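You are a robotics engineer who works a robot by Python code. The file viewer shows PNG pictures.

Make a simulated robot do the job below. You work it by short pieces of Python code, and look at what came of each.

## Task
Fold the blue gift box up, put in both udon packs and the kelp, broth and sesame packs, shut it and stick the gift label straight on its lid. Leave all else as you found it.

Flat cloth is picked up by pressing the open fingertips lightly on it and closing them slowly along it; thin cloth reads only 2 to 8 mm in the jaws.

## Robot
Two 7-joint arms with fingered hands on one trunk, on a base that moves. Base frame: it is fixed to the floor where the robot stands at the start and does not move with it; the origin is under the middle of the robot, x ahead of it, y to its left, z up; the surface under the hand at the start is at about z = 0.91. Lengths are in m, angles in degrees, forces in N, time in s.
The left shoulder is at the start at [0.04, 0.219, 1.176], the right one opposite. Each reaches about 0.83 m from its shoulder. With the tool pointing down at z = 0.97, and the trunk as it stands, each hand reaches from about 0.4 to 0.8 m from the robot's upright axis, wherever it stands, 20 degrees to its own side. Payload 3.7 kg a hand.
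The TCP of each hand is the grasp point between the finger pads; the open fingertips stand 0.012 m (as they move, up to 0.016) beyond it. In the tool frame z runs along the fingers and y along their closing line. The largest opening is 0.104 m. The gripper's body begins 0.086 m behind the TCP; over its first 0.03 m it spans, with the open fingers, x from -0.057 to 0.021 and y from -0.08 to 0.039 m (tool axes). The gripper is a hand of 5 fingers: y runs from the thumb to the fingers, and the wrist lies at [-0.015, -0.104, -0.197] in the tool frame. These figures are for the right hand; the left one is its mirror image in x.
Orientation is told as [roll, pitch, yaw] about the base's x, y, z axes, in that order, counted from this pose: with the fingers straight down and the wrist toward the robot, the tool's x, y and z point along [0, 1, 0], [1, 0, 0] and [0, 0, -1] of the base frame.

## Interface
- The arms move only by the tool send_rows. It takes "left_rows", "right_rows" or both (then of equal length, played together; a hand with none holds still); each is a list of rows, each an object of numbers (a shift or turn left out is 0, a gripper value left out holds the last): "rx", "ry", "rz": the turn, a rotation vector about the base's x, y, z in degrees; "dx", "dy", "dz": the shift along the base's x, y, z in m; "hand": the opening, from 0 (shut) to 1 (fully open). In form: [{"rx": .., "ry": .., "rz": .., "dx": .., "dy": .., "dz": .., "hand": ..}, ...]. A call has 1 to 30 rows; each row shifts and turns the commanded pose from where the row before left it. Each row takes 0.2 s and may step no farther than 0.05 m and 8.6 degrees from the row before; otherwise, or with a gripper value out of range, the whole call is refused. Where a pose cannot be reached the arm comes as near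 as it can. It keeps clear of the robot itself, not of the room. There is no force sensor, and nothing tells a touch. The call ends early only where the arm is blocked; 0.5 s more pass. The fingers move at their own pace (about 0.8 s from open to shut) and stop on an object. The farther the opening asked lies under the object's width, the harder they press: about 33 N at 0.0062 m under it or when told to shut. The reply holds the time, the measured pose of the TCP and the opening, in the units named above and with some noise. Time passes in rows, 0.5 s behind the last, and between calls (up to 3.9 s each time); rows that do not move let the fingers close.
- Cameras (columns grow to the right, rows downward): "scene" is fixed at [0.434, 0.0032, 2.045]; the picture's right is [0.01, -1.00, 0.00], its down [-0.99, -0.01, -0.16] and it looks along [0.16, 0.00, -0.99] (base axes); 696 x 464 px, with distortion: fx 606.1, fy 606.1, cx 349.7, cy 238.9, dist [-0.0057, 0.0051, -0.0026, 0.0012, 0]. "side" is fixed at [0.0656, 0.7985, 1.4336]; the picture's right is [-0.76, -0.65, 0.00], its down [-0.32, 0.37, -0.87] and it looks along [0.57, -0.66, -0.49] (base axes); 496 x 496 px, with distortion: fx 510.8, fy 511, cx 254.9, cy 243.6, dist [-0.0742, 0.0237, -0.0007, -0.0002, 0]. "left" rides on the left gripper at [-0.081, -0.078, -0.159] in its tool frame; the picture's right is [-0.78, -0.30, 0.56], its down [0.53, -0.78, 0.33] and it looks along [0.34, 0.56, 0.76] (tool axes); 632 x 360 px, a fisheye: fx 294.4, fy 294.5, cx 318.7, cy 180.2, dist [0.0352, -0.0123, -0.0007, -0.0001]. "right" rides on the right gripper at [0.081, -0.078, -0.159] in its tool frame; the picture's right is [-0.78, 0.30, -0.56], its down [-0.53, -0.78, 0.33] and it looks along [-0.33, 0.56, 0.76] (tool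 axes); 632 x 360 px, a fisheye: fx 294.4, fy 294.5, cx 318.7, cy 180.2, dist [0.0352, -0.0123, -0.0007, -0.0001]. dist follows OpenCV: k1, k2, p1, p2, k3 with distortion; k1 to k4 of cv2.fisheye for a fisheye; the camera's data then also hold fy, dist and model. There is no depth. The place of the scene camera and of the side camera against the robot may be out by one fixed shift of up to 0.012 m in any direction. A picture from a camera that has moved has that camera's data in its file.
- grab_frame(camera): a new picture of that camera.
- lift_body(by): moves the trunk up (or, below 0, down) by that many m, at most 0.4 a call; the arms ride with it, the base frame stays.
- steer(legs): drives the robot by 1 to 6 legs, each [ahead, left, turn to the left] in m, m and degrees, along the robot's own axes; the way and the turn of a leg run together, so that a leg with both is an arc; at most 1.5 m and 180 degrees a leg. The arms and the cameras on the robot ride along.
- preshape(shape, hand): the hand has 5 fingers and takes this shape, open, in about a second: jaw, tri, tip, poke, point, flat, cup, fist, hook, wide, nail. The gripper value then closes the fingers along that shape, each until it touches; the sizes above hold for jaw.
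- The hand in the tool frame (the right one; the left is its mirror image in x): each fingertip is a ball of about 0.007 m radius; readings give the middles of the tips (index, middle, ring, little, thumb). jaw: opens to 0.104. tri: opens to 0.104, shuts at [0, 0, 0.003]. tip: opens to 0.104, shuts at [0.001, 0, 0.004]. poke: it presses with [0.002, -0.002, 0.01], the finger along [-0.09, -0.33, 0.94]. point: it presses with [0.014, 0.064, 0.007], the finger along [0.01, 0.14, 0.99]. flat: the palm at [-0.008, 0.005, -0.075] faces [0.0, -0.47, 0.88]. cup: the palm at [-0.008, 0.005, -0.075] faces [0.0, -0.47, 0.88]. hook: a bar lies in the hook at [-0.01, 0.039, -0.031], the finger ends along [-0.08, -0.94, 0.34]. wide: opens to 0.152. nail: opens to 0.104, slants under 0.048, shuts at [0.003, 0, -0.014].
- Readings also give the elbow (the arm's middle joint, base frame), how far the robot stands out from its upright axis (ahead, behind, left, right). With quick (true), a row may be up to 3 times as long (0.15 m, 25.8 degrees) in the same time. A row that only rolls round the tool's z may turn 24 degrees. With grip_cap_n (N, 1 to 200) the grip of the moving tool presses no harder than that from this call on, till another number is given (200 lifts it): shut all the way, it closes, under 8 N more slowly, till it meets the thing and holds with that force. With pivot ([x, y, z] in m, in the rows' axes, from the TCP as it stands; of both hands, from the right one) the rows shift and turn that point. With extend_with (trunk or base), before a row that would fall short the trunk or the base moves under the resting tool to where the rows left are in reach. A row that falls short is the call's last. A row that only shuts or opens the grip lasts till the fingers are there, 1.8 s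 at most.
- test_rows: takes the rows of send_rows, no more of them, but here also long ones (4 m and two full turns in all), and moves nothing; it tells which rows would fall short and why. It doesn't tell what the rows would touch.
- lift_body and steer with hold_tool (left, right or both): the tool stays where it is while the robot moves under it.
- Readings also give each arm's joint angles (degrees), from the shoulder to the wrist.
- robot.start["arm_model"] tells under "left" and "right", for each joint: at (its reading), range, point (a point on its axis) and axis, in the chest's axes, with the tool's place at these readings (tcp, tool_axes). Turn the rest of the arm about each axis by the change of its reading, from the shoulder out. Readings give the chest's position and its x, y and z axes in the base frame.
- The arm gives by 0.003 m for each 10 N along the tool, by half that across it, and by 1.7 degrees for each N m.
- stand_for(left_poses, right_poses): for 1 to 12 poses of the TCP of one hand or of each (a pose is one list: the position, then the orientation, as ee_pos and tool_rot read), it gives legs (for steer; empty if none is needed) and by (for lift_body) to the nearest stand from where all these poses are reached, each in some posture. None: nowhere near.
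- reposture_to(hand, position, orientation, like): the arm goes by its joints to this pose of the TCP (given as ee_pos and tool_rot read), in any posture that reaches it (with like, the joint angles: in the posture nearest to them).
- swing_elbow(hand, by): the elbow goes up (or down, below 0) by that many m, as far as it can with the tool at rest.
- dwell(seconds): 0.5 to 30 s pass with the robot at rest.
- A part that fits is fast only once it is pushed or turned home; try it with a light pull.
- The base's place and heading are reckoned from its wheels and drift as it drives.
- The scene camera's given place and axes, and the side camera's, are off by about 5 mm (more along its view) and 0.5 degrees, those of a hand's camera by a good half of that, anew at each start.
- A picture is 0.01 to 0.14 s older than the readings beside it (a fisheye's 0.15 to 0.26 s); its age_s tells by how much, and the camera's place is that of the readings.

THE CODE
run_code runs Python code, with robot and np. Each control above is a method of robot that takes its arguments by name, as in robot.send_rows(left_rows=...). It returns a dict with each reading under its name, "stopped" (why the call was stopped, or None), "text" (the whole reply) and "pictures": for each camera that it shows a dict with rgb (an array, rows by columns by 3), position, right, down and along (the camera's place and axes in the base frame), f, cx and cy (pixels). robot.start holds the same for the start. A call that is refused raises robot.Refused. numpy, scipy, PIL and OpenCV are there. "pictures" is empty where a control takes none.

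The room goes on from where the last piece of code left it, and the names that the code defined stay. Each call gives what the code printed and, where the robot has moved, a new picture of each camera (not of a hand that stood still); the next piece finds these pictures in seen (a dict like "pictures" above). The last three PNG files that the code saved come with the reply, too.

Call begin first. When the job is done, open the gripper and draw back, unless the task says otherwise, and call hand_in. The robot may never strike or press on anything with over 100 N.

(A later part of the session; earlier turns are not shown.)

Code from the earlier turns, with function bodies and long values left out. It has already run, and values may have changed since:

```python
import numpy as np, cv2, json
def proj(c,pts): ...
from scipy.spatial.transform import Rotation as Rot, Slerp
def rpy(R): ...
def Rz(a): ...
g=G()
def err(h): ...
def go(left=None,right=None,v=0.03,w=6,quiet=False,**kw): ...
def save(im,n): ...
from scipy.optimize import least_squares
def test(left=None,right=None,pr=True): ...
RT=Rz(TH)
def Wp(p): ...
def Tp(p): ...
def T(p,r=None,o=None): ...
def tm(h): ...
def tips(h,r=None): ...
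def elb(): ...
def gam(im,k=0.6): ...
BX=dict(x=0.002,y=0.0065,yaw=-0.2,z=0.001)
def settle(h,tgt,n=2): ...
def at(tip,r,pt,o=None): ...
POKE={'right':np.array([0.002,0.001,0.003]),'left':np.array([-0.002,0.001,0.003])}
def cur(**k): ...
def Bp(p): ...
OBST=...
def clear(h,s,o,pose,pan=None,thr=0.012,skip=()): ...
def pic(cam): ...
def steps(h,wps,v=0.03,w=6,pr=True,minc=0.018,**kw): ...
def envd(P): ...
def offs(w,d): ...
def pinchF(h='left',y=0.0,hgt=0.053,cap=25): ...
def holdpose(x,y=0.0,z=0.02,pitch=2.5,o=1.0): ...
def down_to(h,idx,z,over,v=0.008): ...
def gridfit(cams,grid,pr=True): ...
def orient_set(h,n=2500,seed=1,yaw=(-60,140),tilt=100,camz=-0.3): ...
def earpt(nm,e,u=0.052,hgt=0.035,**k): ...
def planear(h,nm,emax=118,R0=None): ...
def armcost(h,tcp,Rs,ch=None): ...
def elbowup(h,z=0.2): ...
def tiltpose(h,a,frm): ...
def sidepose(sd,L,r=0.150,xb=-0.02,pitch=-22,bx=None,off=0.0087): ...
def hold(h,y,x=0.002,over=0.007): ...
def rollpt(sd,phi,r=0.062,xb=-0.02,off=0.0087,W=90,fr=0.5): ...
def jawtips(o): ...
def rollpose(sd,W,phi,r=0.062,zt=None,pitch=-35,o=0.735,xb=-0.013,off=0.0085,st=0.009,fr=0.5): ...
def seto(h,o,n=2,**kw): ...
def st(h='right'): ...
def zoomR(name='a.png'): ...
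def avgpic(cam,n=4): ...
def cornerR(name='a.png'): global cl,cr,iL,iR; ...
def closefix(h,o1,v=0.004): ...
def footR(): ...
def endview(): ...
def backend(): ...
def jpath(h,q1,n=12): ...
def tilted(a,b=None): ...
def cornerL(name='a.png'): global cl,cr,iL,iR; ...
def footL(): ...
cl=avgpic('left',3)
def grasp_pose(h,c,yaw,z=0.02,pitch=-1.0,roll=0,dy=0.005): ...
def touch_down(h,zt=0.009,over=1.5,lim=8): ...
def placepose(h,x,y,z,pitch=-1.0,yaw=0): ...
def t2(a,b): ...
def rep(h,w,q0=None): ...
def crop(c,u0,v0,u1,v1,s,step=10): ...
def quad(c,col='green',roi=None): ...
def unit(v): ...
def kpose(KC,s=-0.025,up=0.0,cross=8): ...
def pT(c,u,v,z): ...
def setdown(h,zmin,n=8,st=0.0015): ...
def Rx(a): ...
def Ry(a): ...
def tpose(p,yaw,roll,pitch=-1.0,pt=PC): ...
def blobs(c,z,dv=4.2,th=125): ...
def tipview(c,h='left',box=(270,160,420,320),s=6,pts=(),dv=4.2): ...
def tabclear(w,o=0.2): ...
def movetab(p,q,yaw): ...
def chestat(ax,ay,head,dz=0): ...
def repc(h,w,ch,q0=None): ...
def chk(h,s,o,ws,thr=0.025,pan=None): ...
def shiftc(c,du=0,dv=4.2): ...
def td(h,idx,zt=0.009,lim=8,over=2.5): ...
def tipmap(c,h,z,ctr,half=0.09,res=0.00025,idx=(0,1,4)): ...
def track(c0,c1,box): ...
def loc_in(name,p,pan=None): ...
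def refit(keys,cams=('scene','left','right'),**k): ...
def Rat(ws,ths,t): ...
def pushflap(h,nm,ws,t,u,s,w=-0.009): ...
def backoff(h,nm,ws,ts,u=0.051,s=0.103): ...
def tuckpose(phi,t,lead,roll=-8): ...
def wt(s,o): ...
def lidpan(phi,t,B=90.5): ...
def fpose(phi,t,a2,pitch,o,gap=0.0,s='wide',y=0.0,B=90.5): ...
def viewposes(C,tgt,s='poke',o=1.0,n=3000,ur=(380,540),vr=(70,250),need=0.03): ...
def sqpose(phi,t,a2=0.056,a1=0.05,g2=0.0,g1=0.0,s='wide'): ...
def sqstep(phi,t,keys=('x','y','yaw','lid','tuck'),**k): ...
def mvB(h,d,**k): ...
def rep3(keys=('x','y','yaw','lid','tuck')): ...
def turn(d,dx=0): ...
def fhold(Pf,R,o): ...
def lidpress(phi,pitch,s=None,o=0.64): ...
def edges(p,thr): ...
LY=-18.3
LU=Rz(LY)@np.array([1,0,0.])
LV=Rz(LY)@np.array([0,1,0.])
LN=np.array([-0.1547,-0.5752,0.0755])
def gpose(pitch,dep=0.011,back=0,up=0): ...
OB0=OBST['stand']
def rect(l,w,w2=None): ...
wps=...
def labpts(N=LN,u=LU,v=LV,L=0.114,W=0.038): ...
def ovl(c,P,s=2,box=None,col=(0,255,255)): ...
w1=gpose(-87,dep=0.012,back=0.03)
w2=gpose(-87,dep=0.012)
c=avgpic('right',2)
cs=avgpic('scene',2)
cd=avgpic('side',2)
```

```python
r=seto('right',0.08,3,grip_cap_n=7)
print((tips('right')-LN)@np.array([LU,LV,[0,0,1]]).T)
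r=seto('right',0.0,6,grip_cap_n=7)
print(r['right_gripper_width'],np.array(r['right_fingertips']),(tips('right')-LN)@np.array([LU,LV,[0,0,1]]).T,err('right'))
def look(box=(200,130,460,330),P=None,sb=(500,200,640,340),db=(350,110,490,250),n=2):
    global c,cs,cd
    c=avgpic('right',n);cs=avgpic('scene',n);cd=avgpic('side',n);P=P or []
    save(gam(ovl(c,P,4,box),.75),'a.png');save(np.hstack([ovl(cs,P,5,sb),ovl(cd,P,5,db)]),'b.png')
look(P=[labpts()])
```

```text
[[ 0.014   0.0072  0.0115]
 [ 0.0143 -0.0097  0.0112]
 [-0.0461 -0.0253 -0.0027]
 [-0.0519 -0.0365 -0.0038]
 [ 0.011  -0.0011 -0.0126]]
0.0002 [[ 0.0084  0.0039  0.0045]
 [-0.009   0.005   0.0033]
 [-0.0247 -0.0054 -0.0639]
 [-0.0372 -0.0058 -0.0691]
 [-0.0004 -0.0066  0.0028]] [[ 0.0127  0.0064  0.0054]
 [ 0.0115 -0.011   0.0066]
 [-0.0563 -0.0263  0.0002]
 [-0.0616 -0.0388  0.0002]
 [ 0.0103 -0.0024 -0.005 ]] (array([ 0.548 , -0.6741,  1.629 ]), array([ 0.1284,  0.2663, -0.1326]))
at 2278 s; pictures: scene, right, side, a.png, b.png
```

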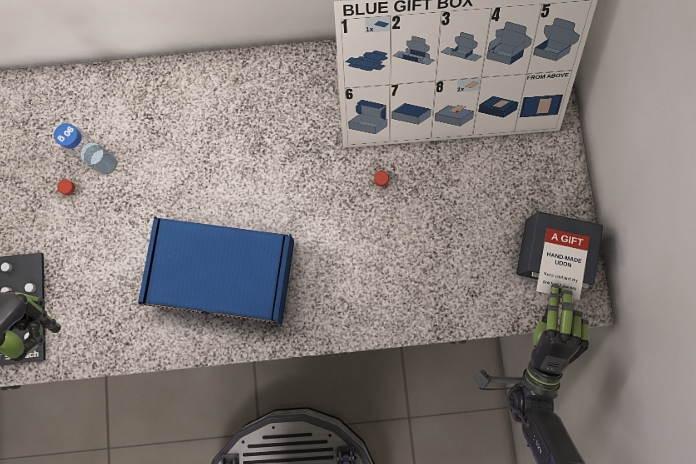

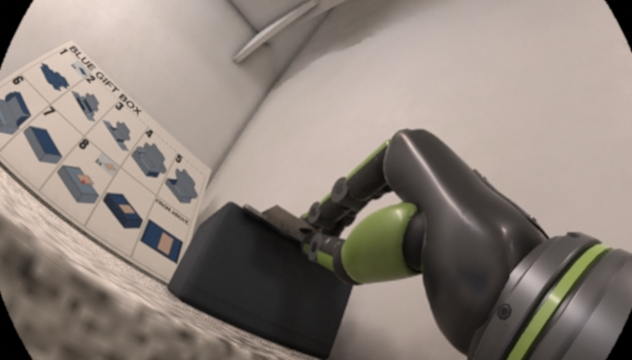

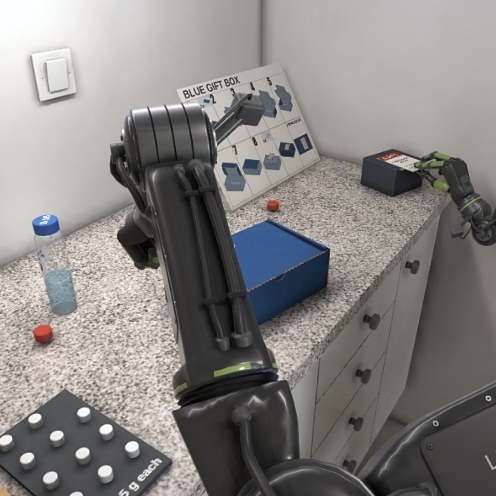

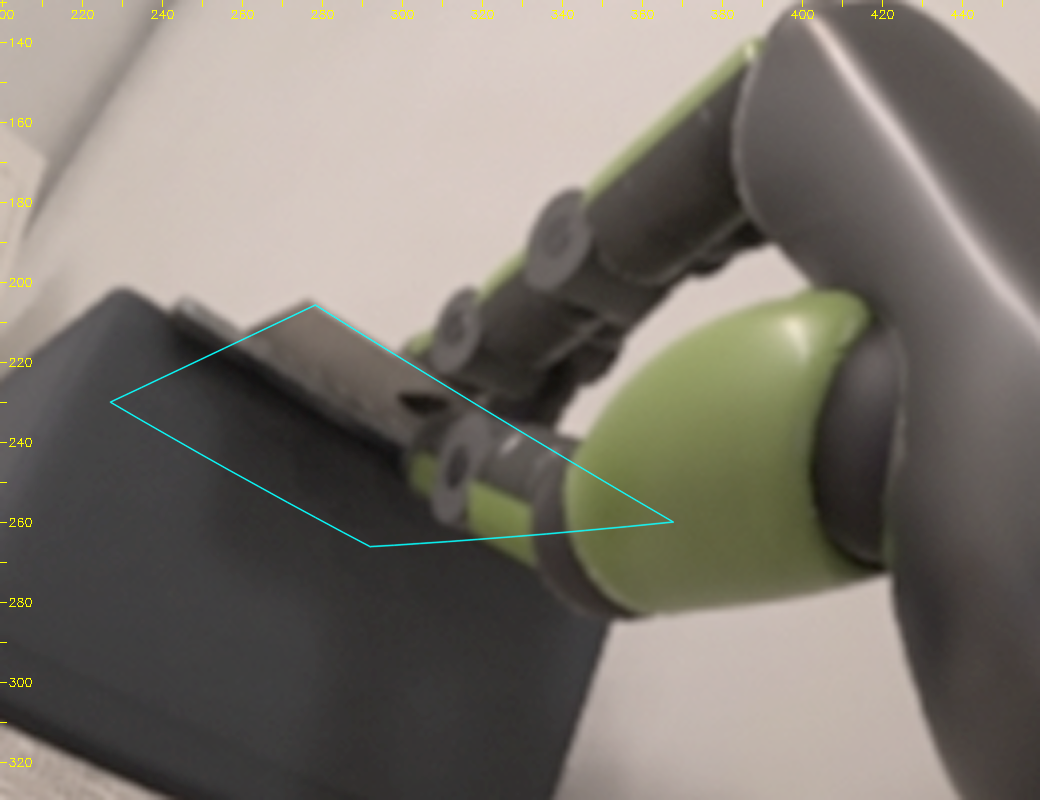

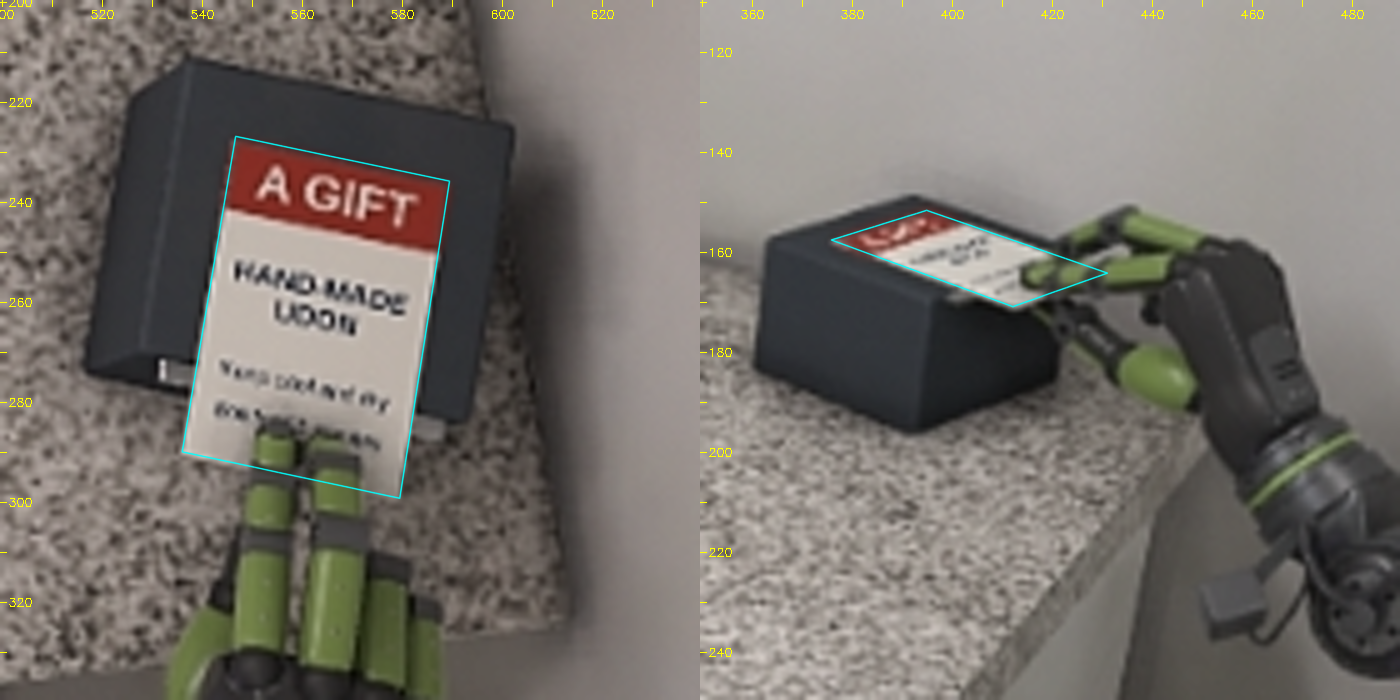

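```python
G0=g.cmd['right']
def labg(up,back,rot):
    p,R=G0;Q=RT@Rot.from_rotvec(LV*rot,degrees=True).as_matrix()@RT.T
    return (p+RT@(-LU*back+np.array([0,0,up])),Q@R,None)
go(right=labg(0.005,0.003,2.5),v=0.0015,w=1)
print(np.array(g.last['right_fingertips'])[[0,1,4]],g.last['right_gripper_width'])
look(P=[labpts()])
```

```text
right pos [ 0.5199 -0.3471  0.9907] rot [-0.1, -84.1, -12.1] err mm [0.3 0.1 0. ] [ 0.2  0.2 -0.1] w 0.0002
[[ 0.008   0.0026  0.0042]
 [-0.0081  0.0064  0.0028]
 [-0.0004 -0.0066  0.0028]] 0.0002
at 2279 s; pictures: scene, right, side, a.png, b.png
```

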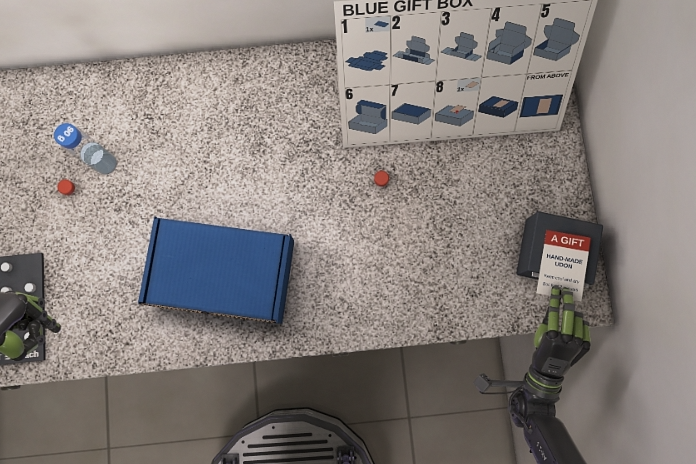

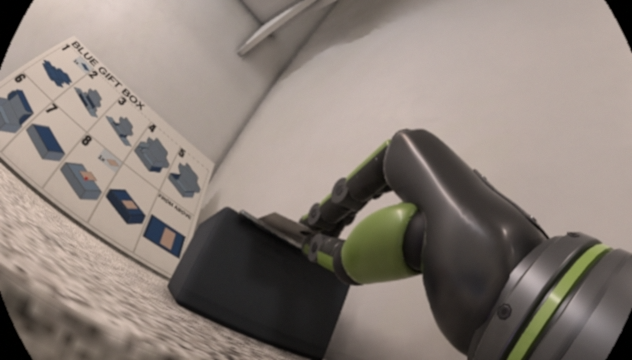

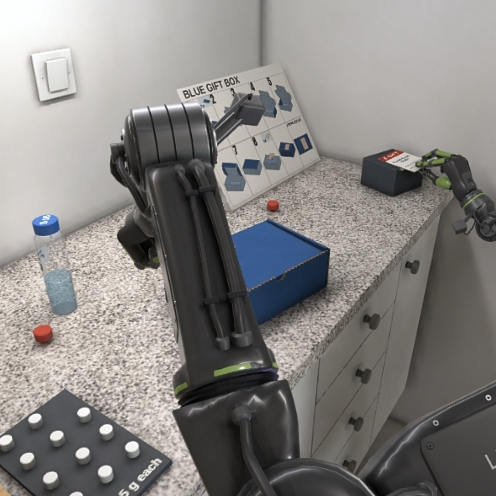

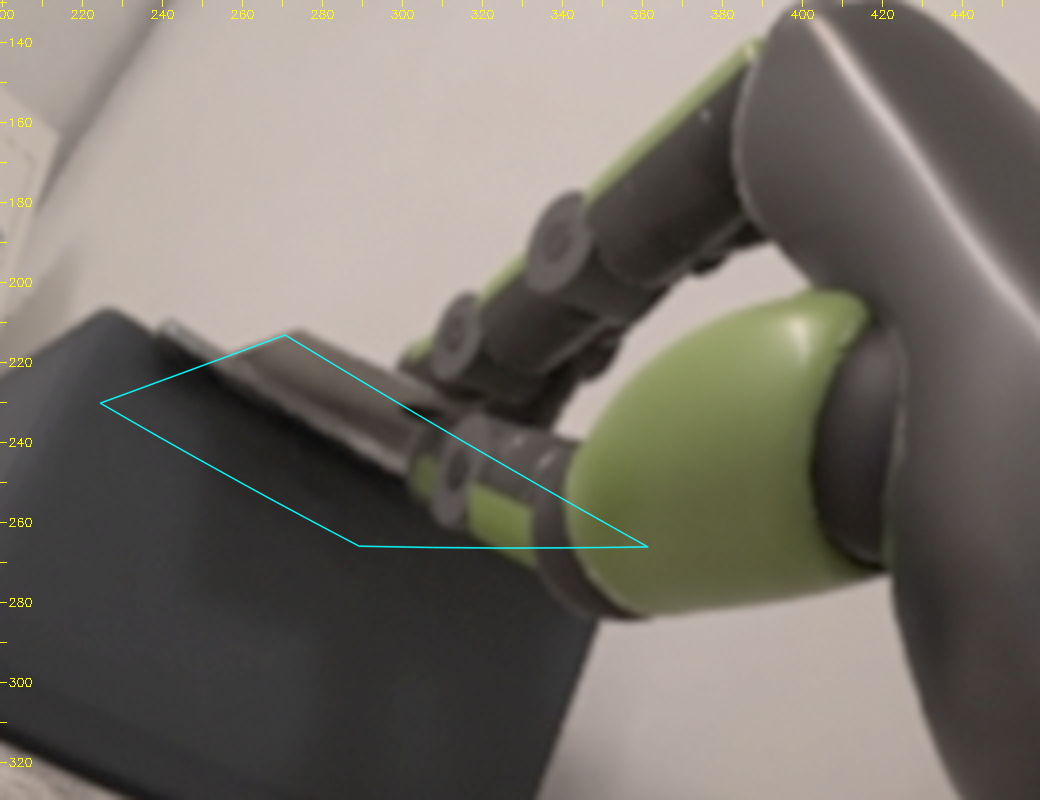

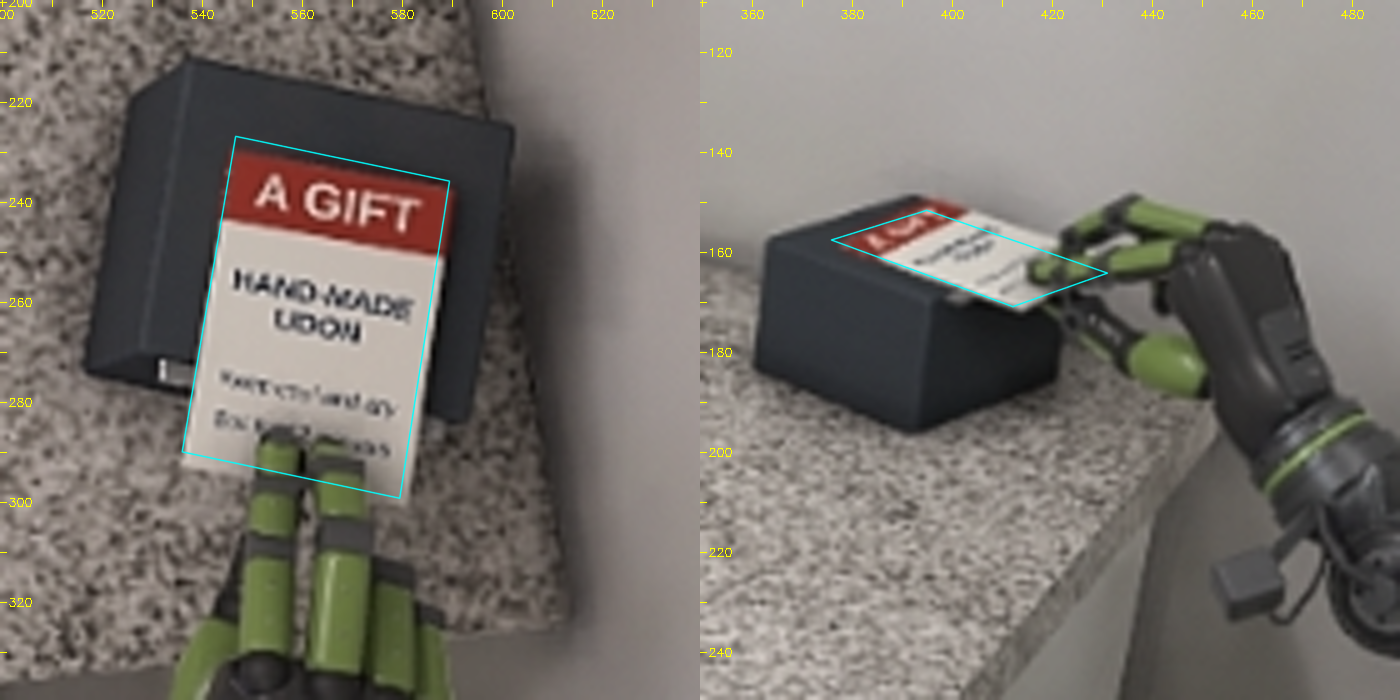

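```python
go(right=labg(0.018,0.004,2.5),v=0.002,w=1)
print(np.array(g.last['right_fingertips'])[[0,1,4]],g.last['right_gripper_width'])
look(P=[labpts()])
```

```text
right pos [ 0.5188 -0.3464  1.0038] rot [-0.2, -84.1, -11.9] err mm [0.2 0.6 0.1] [ 0.2  0.2 -0. ] w 0.0002
[[ 0.0095  0.0035  0.0041]
 [-0.0097  0.006   0.0035]
 [-0.0004 -0.0066  0.0028]] 0.0002
at 2281 s; pictures: scene, right, side, a.png, b.png
```

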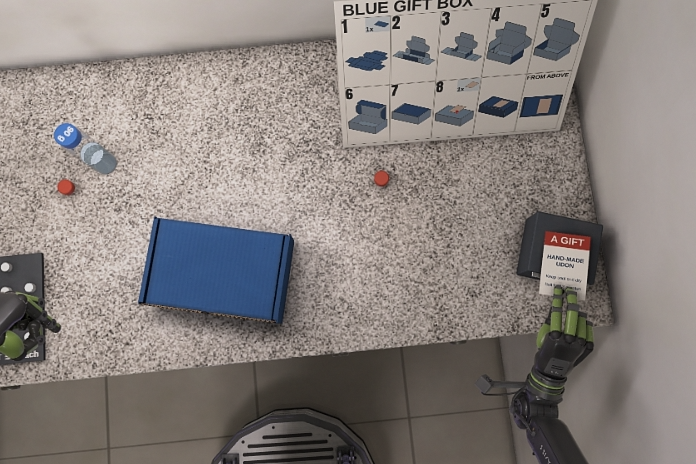

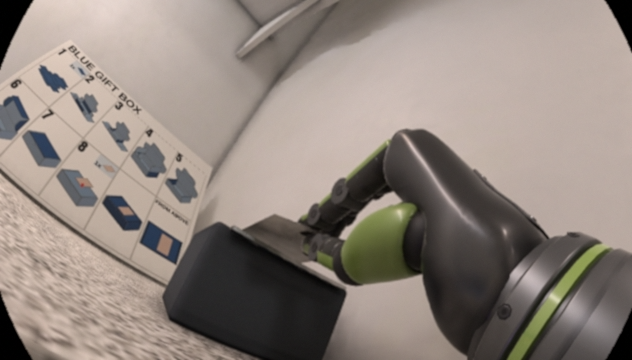

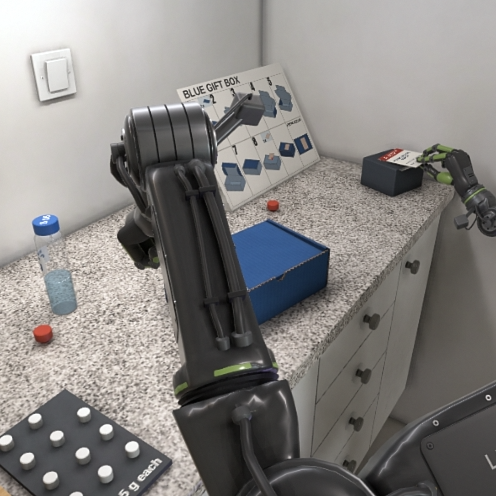

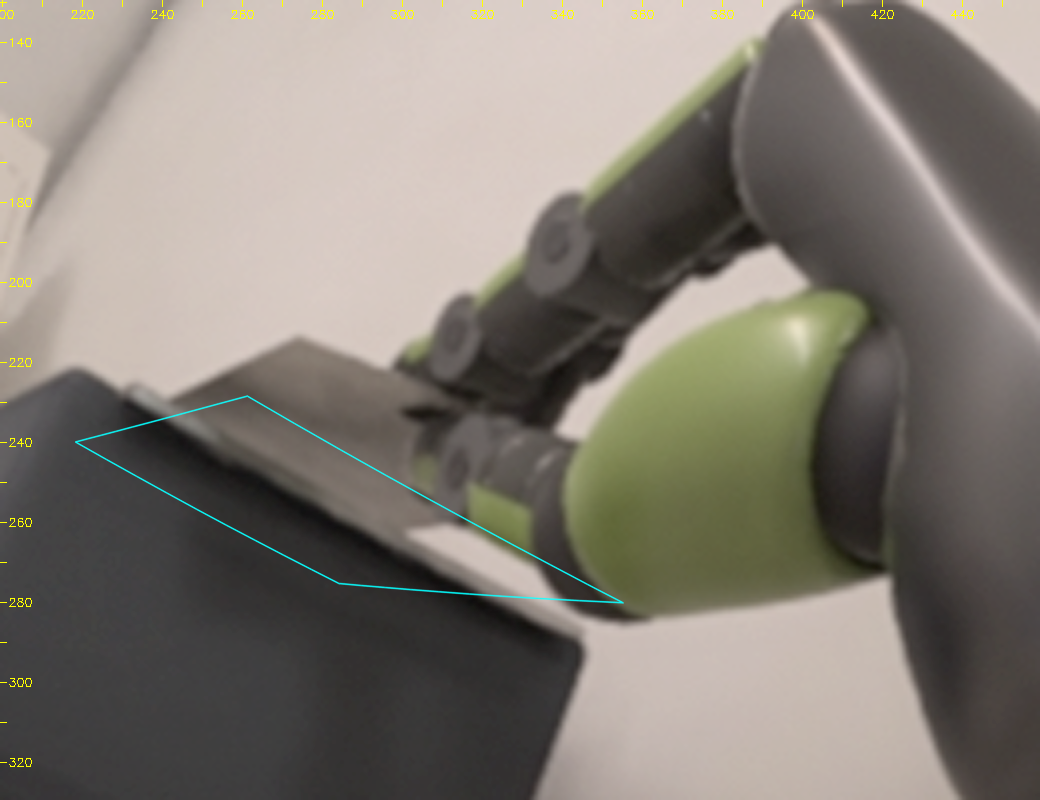

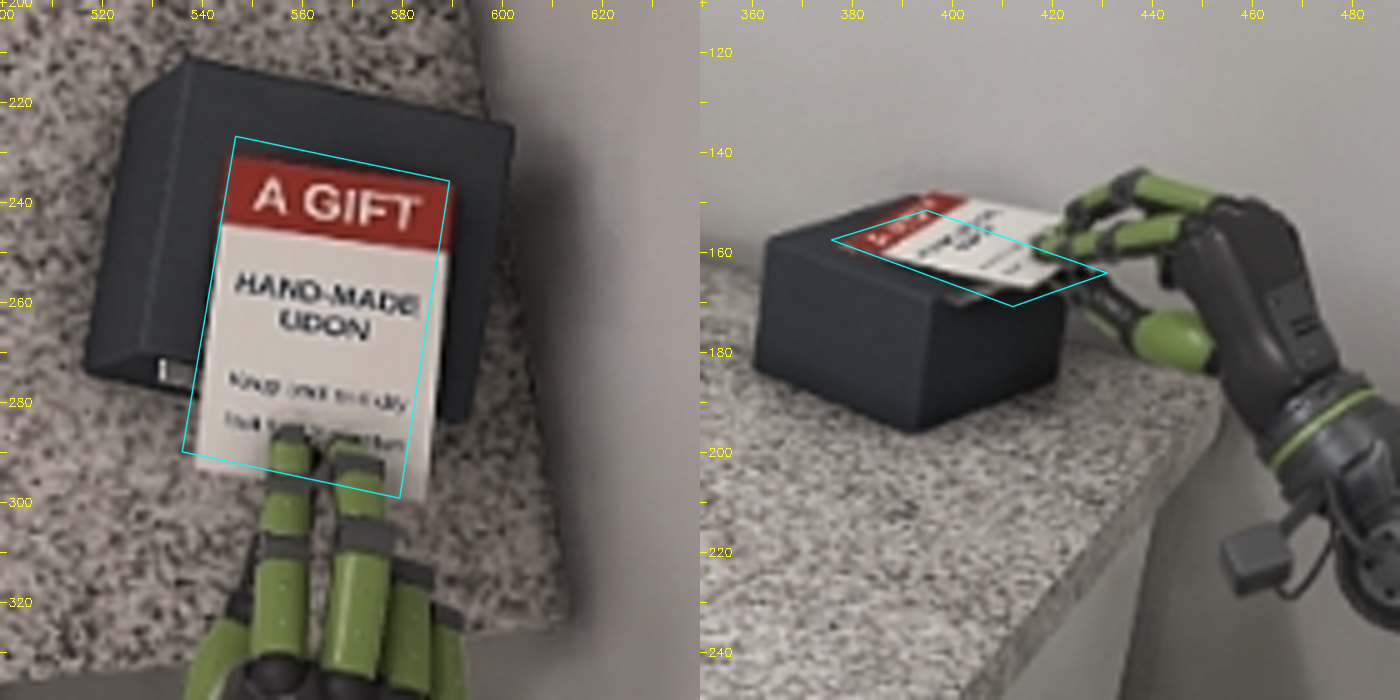

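```python
go(right=labg(0.035,0.004,2.5),v=0.003,w=1)
print(np.array(g.last['right_fingertips'])[[0,1,4]],g.last['right_gripper_width'])
look(P=[],db=(350,100,490,240))
```

```text
right pos [ 0.5201 -0.3476  1.0211] rot [0.1, -84.2, -12.2] err mm [ 1.5 -0.6  0.4] [ 0.2  0.1 -0. ] w 0.0002
[[ 0.0095  0.0035  0.0041]
 [-0.0097  0.006   0.0035]
 [-0.0004 -0.0066  0.0028]] 0.0002
at 2283 s; pictures: scene, right, side, a.png, b.png
```

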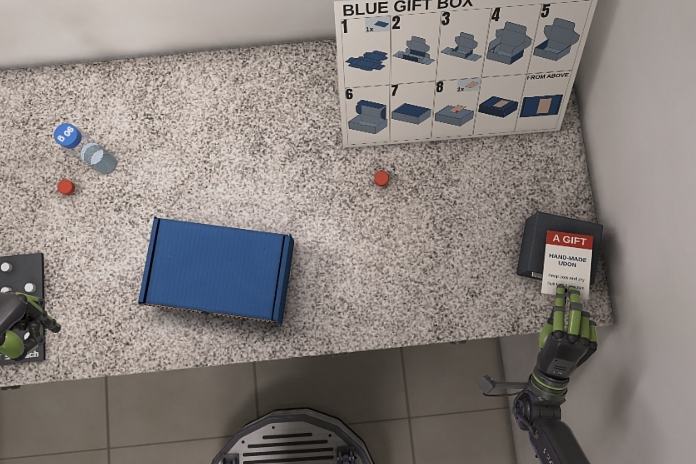

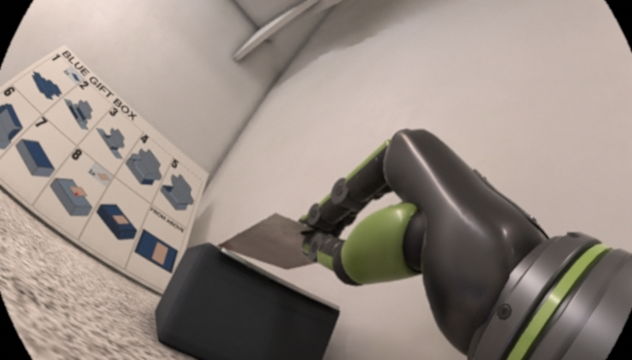

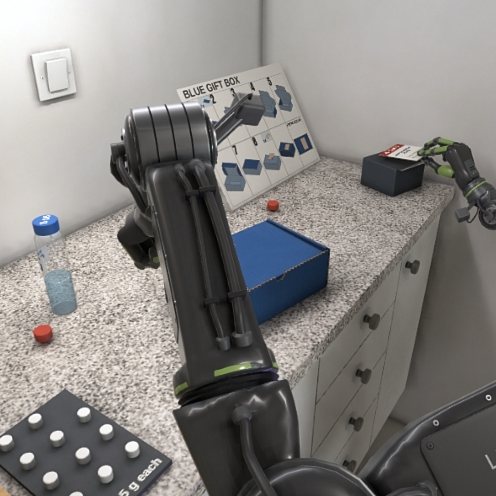

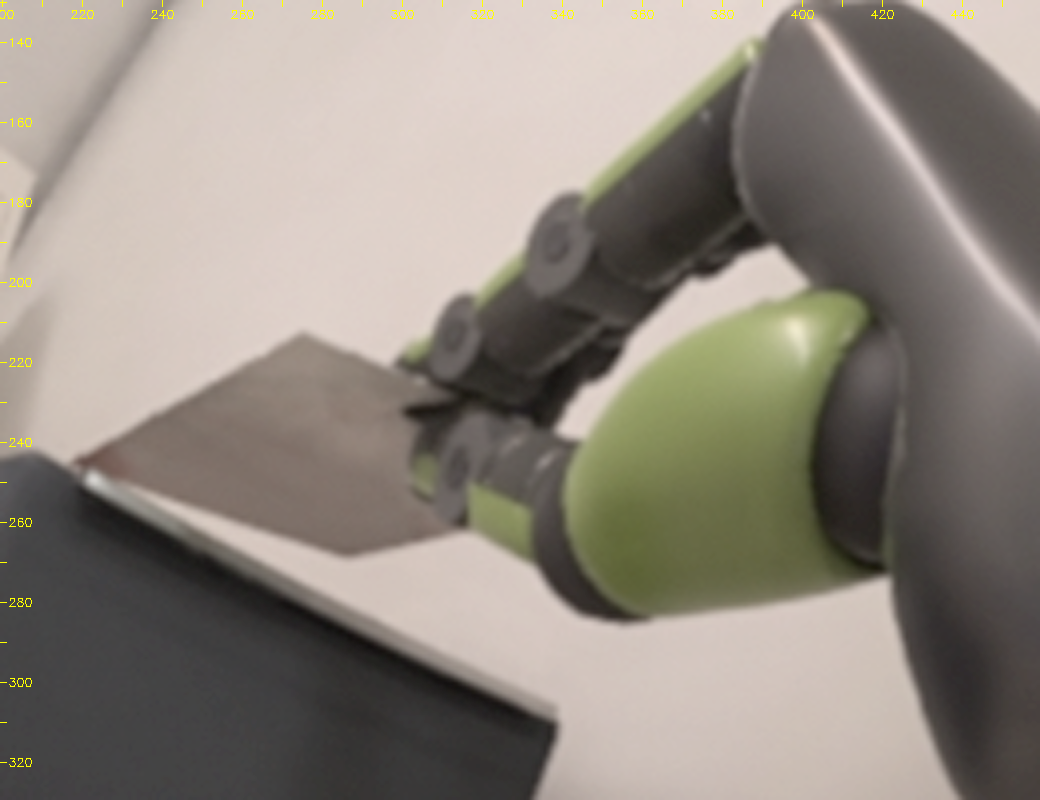

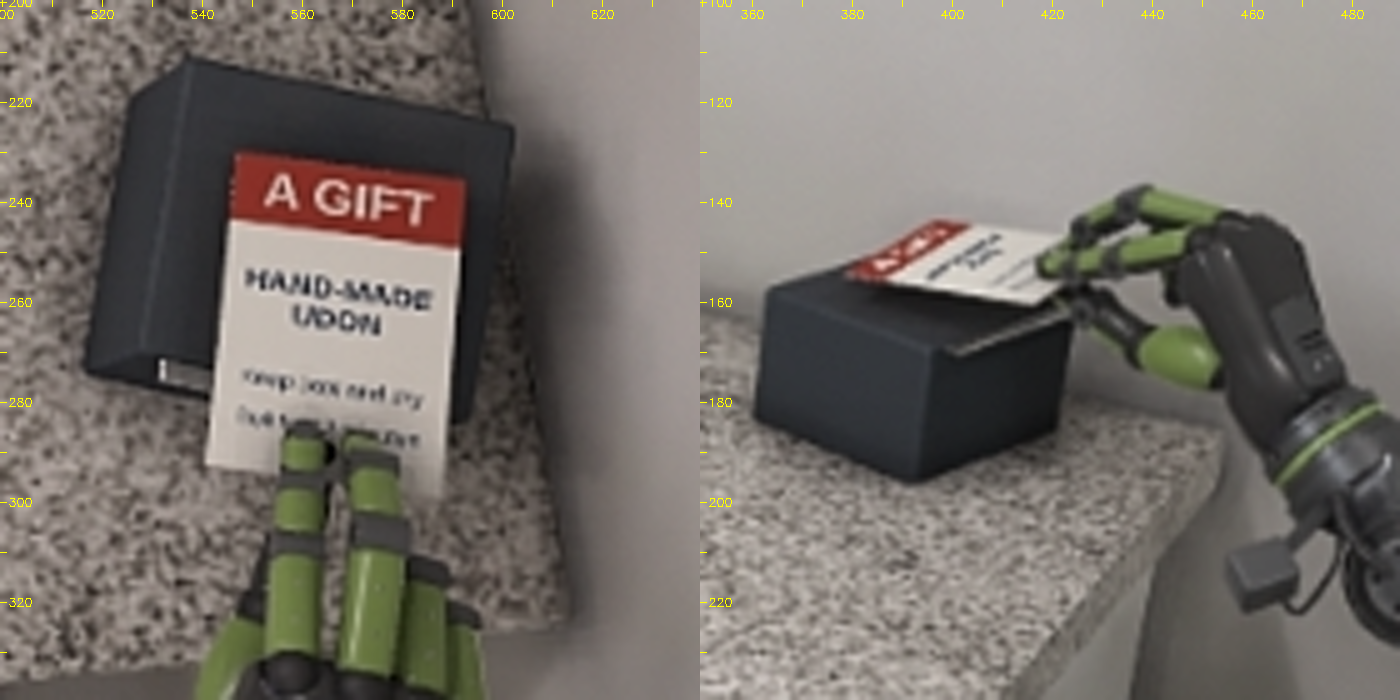

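```python
c_prev=c
go(right=labg(0.055,0.004,2.5),v=0.004,w=1)
print(np.array(g.last['right_fingertips'])[[0,1,4]],g.last['right_gripper_width'])
c1=avgpic('right',2)
look(P=[],db=(350,100,490,240))
save(np.hstack([gam(crop(x,205,190,345,290,4),.75) for x in(c_prev,c1,c)]),'a.png')
```

```text
right pos [ 0.5183 -0.3465  1.0403] rot [0.0, -84.2, -12.1] err mm [-0.3  0.5 -0.4] [ 0.2  0.1 -0. ] w 0.0002
[[ 0.0095  0.0035  0.0041]
 [-0.0097  0.006   0.0035]
 [-0.0004 -0.0066  0.0028]] 0.0002
at 2284 s; pictures: scene, right, side, b.png, a.png
```

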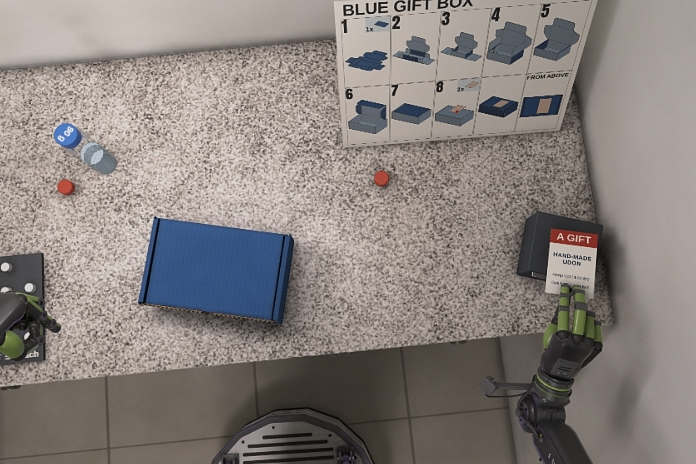

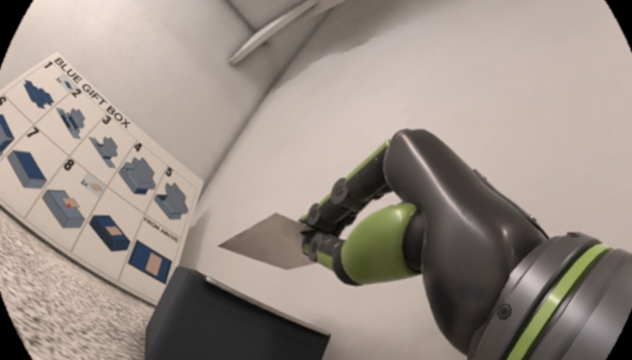

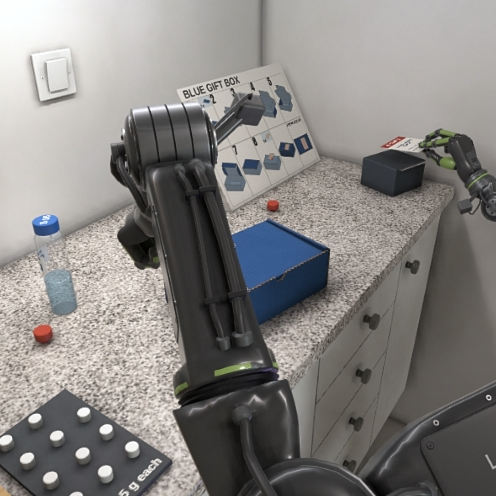

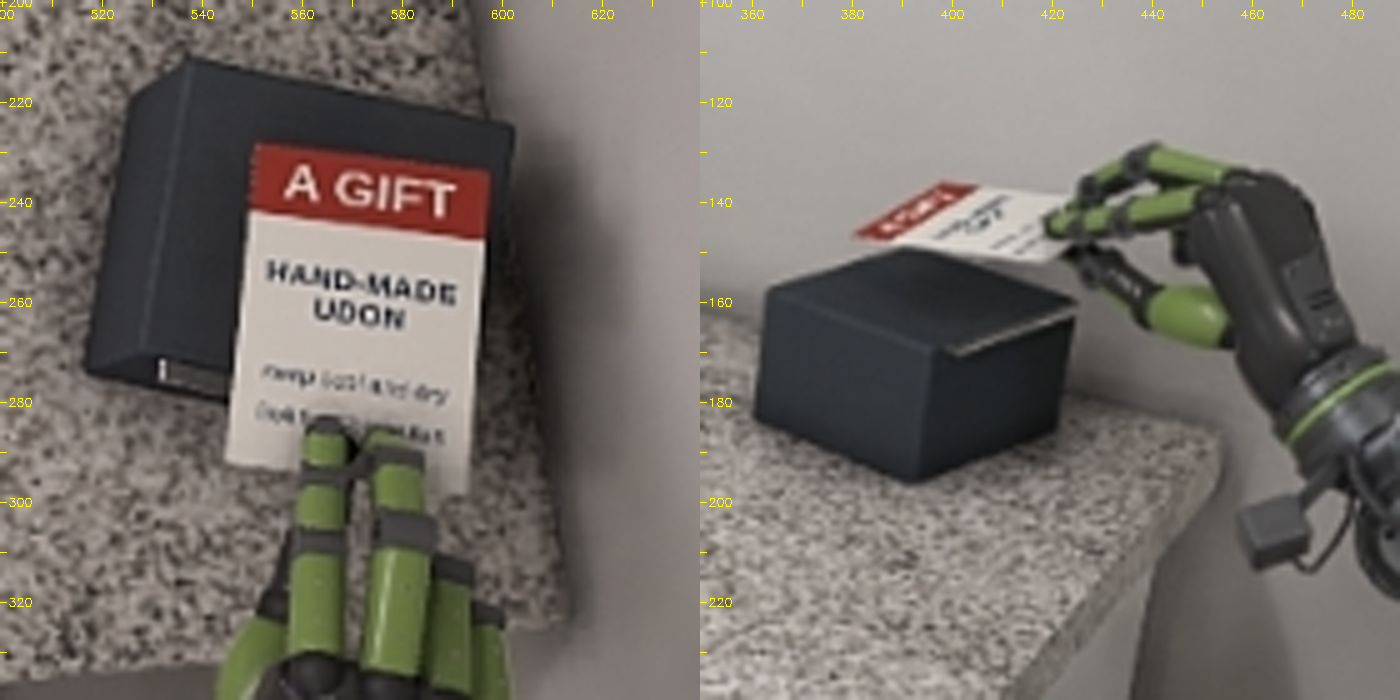

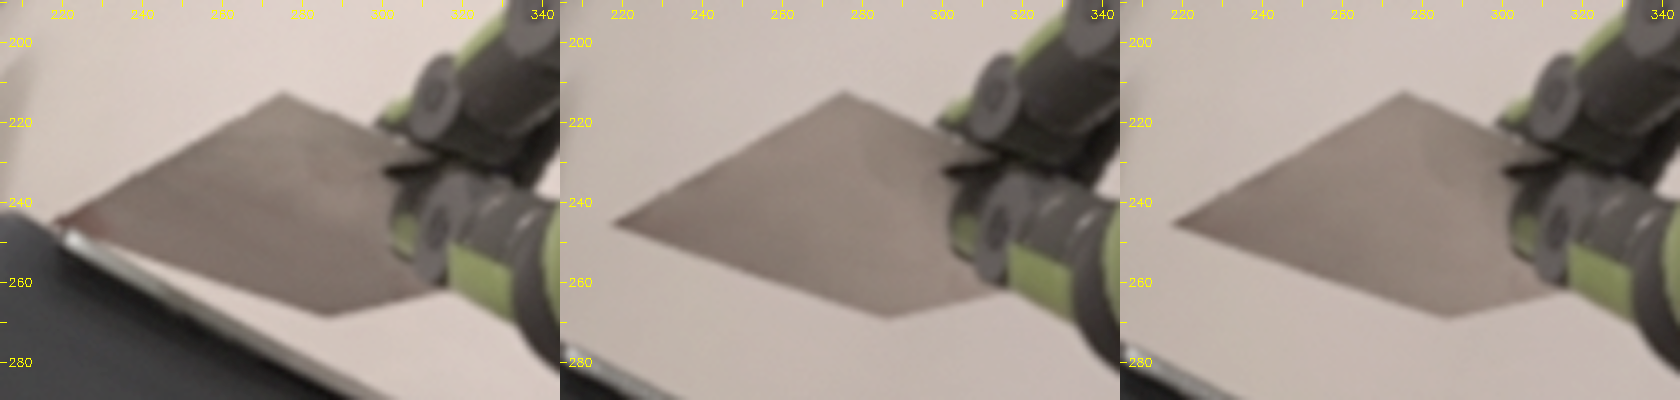

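```python
LL,LW=0.114,0.076
LC={'NL':(0,LW/2,0),'NR':(0,-LW/2,0),'FL':(LL,LW/2,0),'FR':(LL,-LW/2,0)}
def fitlab(obs,p0,R0):
    def f(v):
        R=Rot.from_rotvec(v[3:]).as_matrix()@R0;p=p0+v[:3]
        return np.concatenate([(proj(c_,Wp(p+R@np.array(LC[k])))[0]-(u,v_))*w_ for c_,k,u,v_,w_ in obs])
    s=least_squares(f,np.zeros(6));print('res',s.fun.round(1))
    return p0+s.x[:3],Rot.from_rotvec(s.x[3:]).as_matrix()@R0
obs=[(c,'NL',275.2,211.7,1),(c,'FL',216.8,245,1),(c,'FR',286,269,1),(cs,'FL',550.3,228,1),(cs,'FR',597.3,233.5,1),(cs,'NL',544.3,291.8,1),(cs,'NR',592.8,298.5,1),(cd,'FL',380,146.7,.7),(cd,'FR',398.5,135.3,.7),(cd,'NL',417.5,152,.7)]
pl,Rl=fitlab(obs,LN+[0,0,.055],Rz(LY))
print(pl,Rot.from_matrix(Rl).as_euler('xyz',degrees=True))
pc,Rc=g.cmd['right'];pt_,Rt_=Tp(pc),RT.T@Rc
LIH=(Rt_.T@(pl-pt_),Rt_.T@Rl);print(LIH)
def labpose(cmd=None):
    pc,Rc=(cmd or g.cmd['right'])[:2];pt_,Rt_=Tp(pc),RT.T@Rc
    return pt_+Rt_@LIH[0],Rt_@LIH[1]
def labq(cmd=None):
    p,R=labpose(cmd);return np.array([p+R@np.array(LC[k]) for k in('NL','FL','FR','NR')])
def hand4(far,yaw,tilt,roll=0):
    R=Rz(yaw)@Ry(tilt)@Rx(roll);p=np.array(far)-R@np.array([LL,0,0])
    Rt_=R@LIH[1].T;return (Wp(p-Rt_@LIH[0]),RT@Rt_,None)
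tg=hand4(Bp([0.057,-0.020,0.082]),BX['yaw'],20)
print(Tp(tg[0]),rpy(RT.T@tg[1]))
for t in(14,17,20,25): print(t,clear('right','tri',0,hand4(Bp([0.057,-0.020,0.082]),BX['yaw'],t),cur(),0.02))
for (ax,ay,hd,dz) in [(-0.643,0.004,-2.3,0),(-0.643,0.004,-2.3,-0.1),(-0.643,0.12,-2.3,0),(-0.643,0.12,-2.3,-0.1),(-0.68,0.12,-2.3,-0.1),(-0.68,0.2,-2.3,-0.1),(-0.68,0.06,-2.3,-0.1)]:
    ch=chestat(ax,ay,hd,dz);print(ax,ay,hd,dz)
    print('  R',repc('right',tg,ch,[60,10,-100,90,-50,-100,100]))
    print('  L',repc('left',at(POKE['left'],[0,-5,-50],Bp([0.05,-0.02,0.085])),ch))
```

```text
res [-0.  -0.  -0.9 -0.2  0.5 -0.1  0.5 -0.1  0.2  0.2  0.3 -0.1  0.1  0.2 -0.4  0.  -0.4  0.6  0.2  0.2]
[-0.16   -0.574   0.1304] [ -9.6755   8.7492 -17.1013]
(array([ 0.001 , -0.0012, -0.0086]), array([[ 0.0252,  0.9854,  0.1685],
       [-0.0547, -0.1669,  0.9845],
       [ 0.9982, -0.034 ,  0.0497]]))
[-0.0931  0.0053  0.1194] [ 26.9294 -70.6977 -43.6688]
14 {'F': 'th2:7 th3:10 th1:16', 'lid': 'th2:11 th3:12', 'tuck': 'th2:11 th3:13'}
17 {'F': 'th2:14 th3:17', 'lid': 'th2:18 th3:19', 'tuck': 'th2:18 th3:19'}
20 {}
25 {}
-0.643 0.004 -2.3 0
  R (array([  56.,    2.,  -96.,   84.,  -51., -108.,  103.]), 0.0001, 'E', array([-0.348, -0.219,  0.135]), 'W', array([-0.304,  0.065,  0.077]), {})
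  L (array([ 68.,  13., -53.,  63.,  62., -64., -10.]), 0.0001, 'E', array([-0.297,  0.263,  0.208]), 'W', array([-0.069,  0.09 ,  0.275]), {})
-0.643 0.004 -2.3 -0.1
  R (array([  65.,    3.,  -90.,   96.,  -46., -110.,   91.]), 0.0, 'E', array([-0.322, -0.228,  0.081]), 'W', array([-0.304,  0.065,  0.077]), {})
  L (array([ 78.,  12., -51.,  62.,  66., -73.,  -8.]), 0.0001, 'E', array([-0.282,  0.257,  0.161]), 'W', array([-0.069,  0.09 ,  0.275]), {})
-0.643 0.12 -2.3 0
  R (array([  57.,   22.,  -97.,  100.,  -51., -106.,  107.]), 0.0002, 'E', array([-0.362, -0.213,  0.15 ]), 'W', array([-0.304,  0.065,  0.077]), {})
  L (array([ 74.,  -5., -58.,  45.,  59., -58.,  -7.]), 0.0, 'E', array([-0.29 ,  0.279,  0.236]), 'W', array([-0.069,  0.09 ,  0.275]), {})
-0.643 0.12 -2.3 -0.1
  R (array([  66.,   24.,  -91.,  112.,  -44., -106.,   95.]), 0.0, 'E', array([-0.344, -0.225,  0.093]), 'W', array([-0.304,  0.065,  0.077]), {})
  L (array([ 84.,  -6., -55.,  43.,  62., -67.,  -6.]), 0.0, 'E', array([-0.282,  0.274,  0.191]), 'W', array([-0.069,  0.09 ,  0.275]), {})
-0.68 0.12 -2.3 -0.1
  R (array([  67.,   23.,  -89.,  104.,  -42., -101.,   98.]), 0.0, 'E', array([-0.375, -0.219,  0.098]), 'W', array([-0.304,  0.065,  0.077]), {})
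  L (array([ 93., -19., -49.,   8.,  69., -59., -27.]), 0.0027, 'E', array([-0.34 ,  0.209,  0.246]), 'W', array([-0.073,  0.092,  0.274]), {})
-0.68 0.2 -2.3 -0.1
  R (array([ 68.,  37., -90., 111., -40., -96., 104.]), 0.0, 'E', array([-0.408, -0.207,  0.115]), 'W', array([-0.304,  0.065,  0.077]), {})
  L (array([ 94., -22., -58.,   3.,  73., -52., -22.]), 0.0461, 'E', array([-0.339,  0.288,  0.224]), 'W', array([-0.094,  0.13 ,  0.258]), {})
-0.68 0.06 -2.3 -0.1
  R (array([  67.,   12.,  -89.,   97.,  -43., -103.,   96.]), 0.0, 'E', array([-0.361, -0.223,  0.091]), 'W', array([-0.304,  0.065,  0.077]), {})
  L (array([ 85.,  -3., -51.,  35.,  66., -67., -18.]), 0.0001, 'E', array([-0.316,  0.231,  0.201]), 'W', array([-0.069,  0.09 ,  0.275]), {})
at 2284 s; pictures: none, as the robot has not moved
```

```python
FAR=lambda z,x=0.057:Bp([x,-0.020,z])
wps=[hand4([-0.04,-0.57,0.125],-16,22),hand4([-0.02,-0.45,0.125],-14,30),hand4([-0.005,-0.32,0.125],-13,30),hand4([0.0,-0.2,0.125],-13,30),hand4([0.0,-0.1,0.125],-13,28),hand4(FAR(0.12),BX['yaw'],24),hand4(FAR(0.10),BX['yaw'],18),hand4(FAR(0.082),BX['yaw'],14)]
chk('right','tri',0,wps,pan=cur(),thr=0.03)
print(elb(),tm('left'))
```

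```text
(array([  73.,   85., -108.,  103.,  -55.,  -65.,  150.]), 0.0001, 'E', array([-0.58 , -0.534,  0.295]), 'W', array([-0.344, -0.475,  0.131]), {})
(array([  77.,   78., -104.,  117.,  -36.,  -69.,  126.]), 0.0001, 'E', array([-0.539, -0.527,  0.291]), 'W', array([-0.323, -0.366,  0.175]), {})
(array([  76.,   59., -103.,  122.,  -31.,  -88.,  115.]), 0.0, 'E', array([-0.445, -0.485,  0.266]), 'W', array([-0.309, -0.242,  0.175]), {})
(array([  74.,   37., -101.,  118.,  -28., -104.,  107.]), 0.0, 'E', array([-0.362, -0.402,  0.239]), 'W', array([-0.304, -0.122,  0.175]), {})
(array([  72.,   18., -100.,  108.,  -30., -112.,  103.]), 0.0, 'E', array([-0.321, -0.309,  0.218]), 'W', array([-0.306, -0.021,  0.164]), {})
(array([  68.,    2., -101.,   92.,  -35., -114.,  103.]), 0.0, 'E', array([-0.316, -0.223,  0.195]), 'W', array([-0.304,  0.065,  0.137]), {})
(array([  64.,    1., -104.,   85.,  -43., -114.,  107.]), 0.0001, 'E', array([-0.327, -0.215,  0.17 ]), 'W', array([-0.304,  0.065,  0.084]), {})
(array([  60.,   -1., -107.,   79.,  -47., -114.,  112.]), 0.0, 'E', array([-0.337, -0.206,  0.152]), 'W', array([-0.302,  0.065,  0.043]), {})
{'F': (7, 'th2:7', array([-0.1 ,  0.01,  0.11])), 'lid': (11, 'th2:11', array([-0.1 ,  0.01,  0.11])), 'tuck': (11, 'th2:11', array([-0.1 ,  0.01,  0.11]))}
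every row is in reach
right fingertips at the last pose, as now bent (base frame): [[0.515, 0.247, 1.023], [0.513, 0.229, 1.023], [0.441, 0.226, 1.024], [0.433, 0.216, 1.021], [0.511, 0.241, 1.012]]
{'left': array([-0.4092,  0.467 ,  0.2332]), 'right': array([-0.5457, -0.5272,  0.2681])} (array([-0.1295,  0.2371,  0.2044]), array([-19.9   ,   5.1   , -12.1766]))
at 2284 s; pictures: scene, side
```

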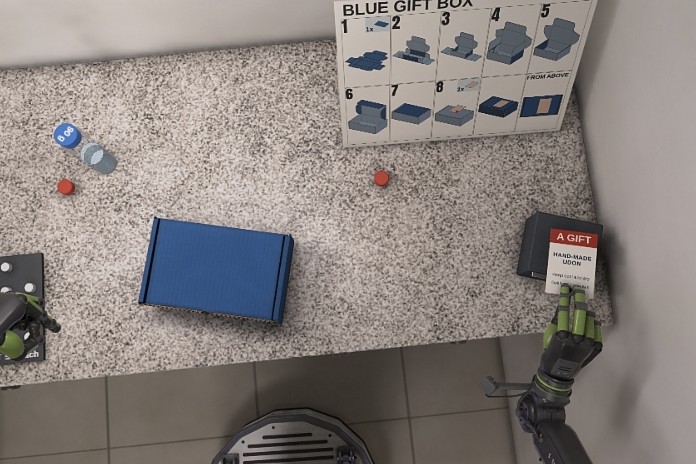

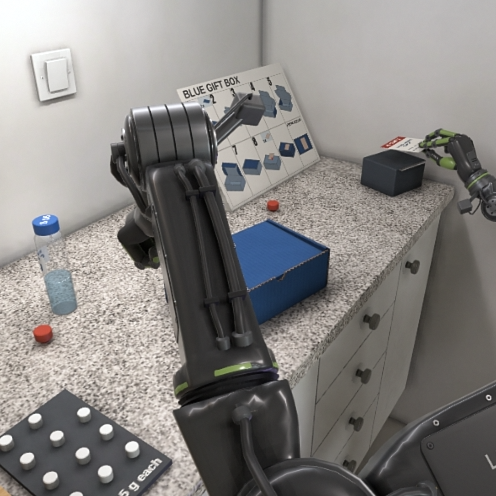

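```python
ims=[]
for w_ in wps[:6]:
    steps('right',[w_],v=0.012,w=2.5)
    ft=np.array(g.last['right_fingertips'])[[0,1,4]];print(ft[:,1])
    ims.append(gam(crop(pic('right'),205,190,345,290,3),.75))
    if ft[1,1]-ft[2,1]<0.009: print('lost?');break
def look2(n=3,sb=(130,195,310,375),db=(200,190,380,370),rb=(140,130,400,330)):
    global c,cs,cd,cl
    c=avgpic('right',n);cs=avgpic('scene',n);cd=avgpic('side',n)
    tq=[Bp([x,y-0.020,0.0785+x*0.032]) for x,y in((-.057,.038),(.057,.038),(.057,-.038),(-.057,-.038))]
    save(np.hstack([ovl(cs,[labq(),tq],4,sb),ovl(cd,[labq(),tq],4,db)]),'b.png')
    save(gam(ovl(c,[labq()],4,rb),.75),'c.png')
save(np.vstack([np.hstack(ims[:3]),np.hstack((ims[3:]+ims)[:3])]),'a.png');look2()
```

```text
[  72.   86. -106.  103.  -55.  -65.  150.] [-0.58 -0.53  0.3 ] (np.float64(0.132), np.float64(0.112)) [2.1 0.2 1.5] [ 0.3  0.3 -0.1]
[ 0.0035  0.006  -0.0066]
[  76.   78. -104.  118.  -36.  -69.  126.] [-0.54 -0.53  0.29] (np.float64(0.154), np.float64(0.119)) [-0.6 -0.8  1.5] [ 0.1  0.2 -0. ]
[ 0.0035  0.006  -0.0066]
[  76.   59. -103.  122.  -31.  -88.  115.] [-0.44 -0.49  0.27] (np.float64(0.148), np.float64(0.16)) [-0.   0.1  0.4] [0.1 0.2 0. ]
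[ 0.0035  0.006  -0.0071]
[  73.   37. -100.  119.  -29. -104.  106.] [-0.36 -0.4   0.24] (np.float64(0.145), np.float64(0.243)) [0.5 0.5 0.4] [0.1 0.4 0. ]
[ 0.0031  0.006  -0.007 ]
[  65.   19.  -92.  108.  -38. -109.   97.] [-0.34 -0.31  0.19] (np.float64(0.135), np.float64(0.335)) [-1.3  2.8 -0.5] [-0.   0.1 -0.3]
[ 0.0061  0.006  -0.0049]
[  52.    3.  -84.   93.  -54. -103.   90.] [-0.36 -0.22  0.13] (np.float64(0.113), np.float64(0.423)) [ 0.6  1.7 -1.1] [0.2 0.2 0.1]
[ 0.0061  0.006  -0.0049]
at 2299 s; pictures: scene, right, side, a.png, b.png, c.png
```

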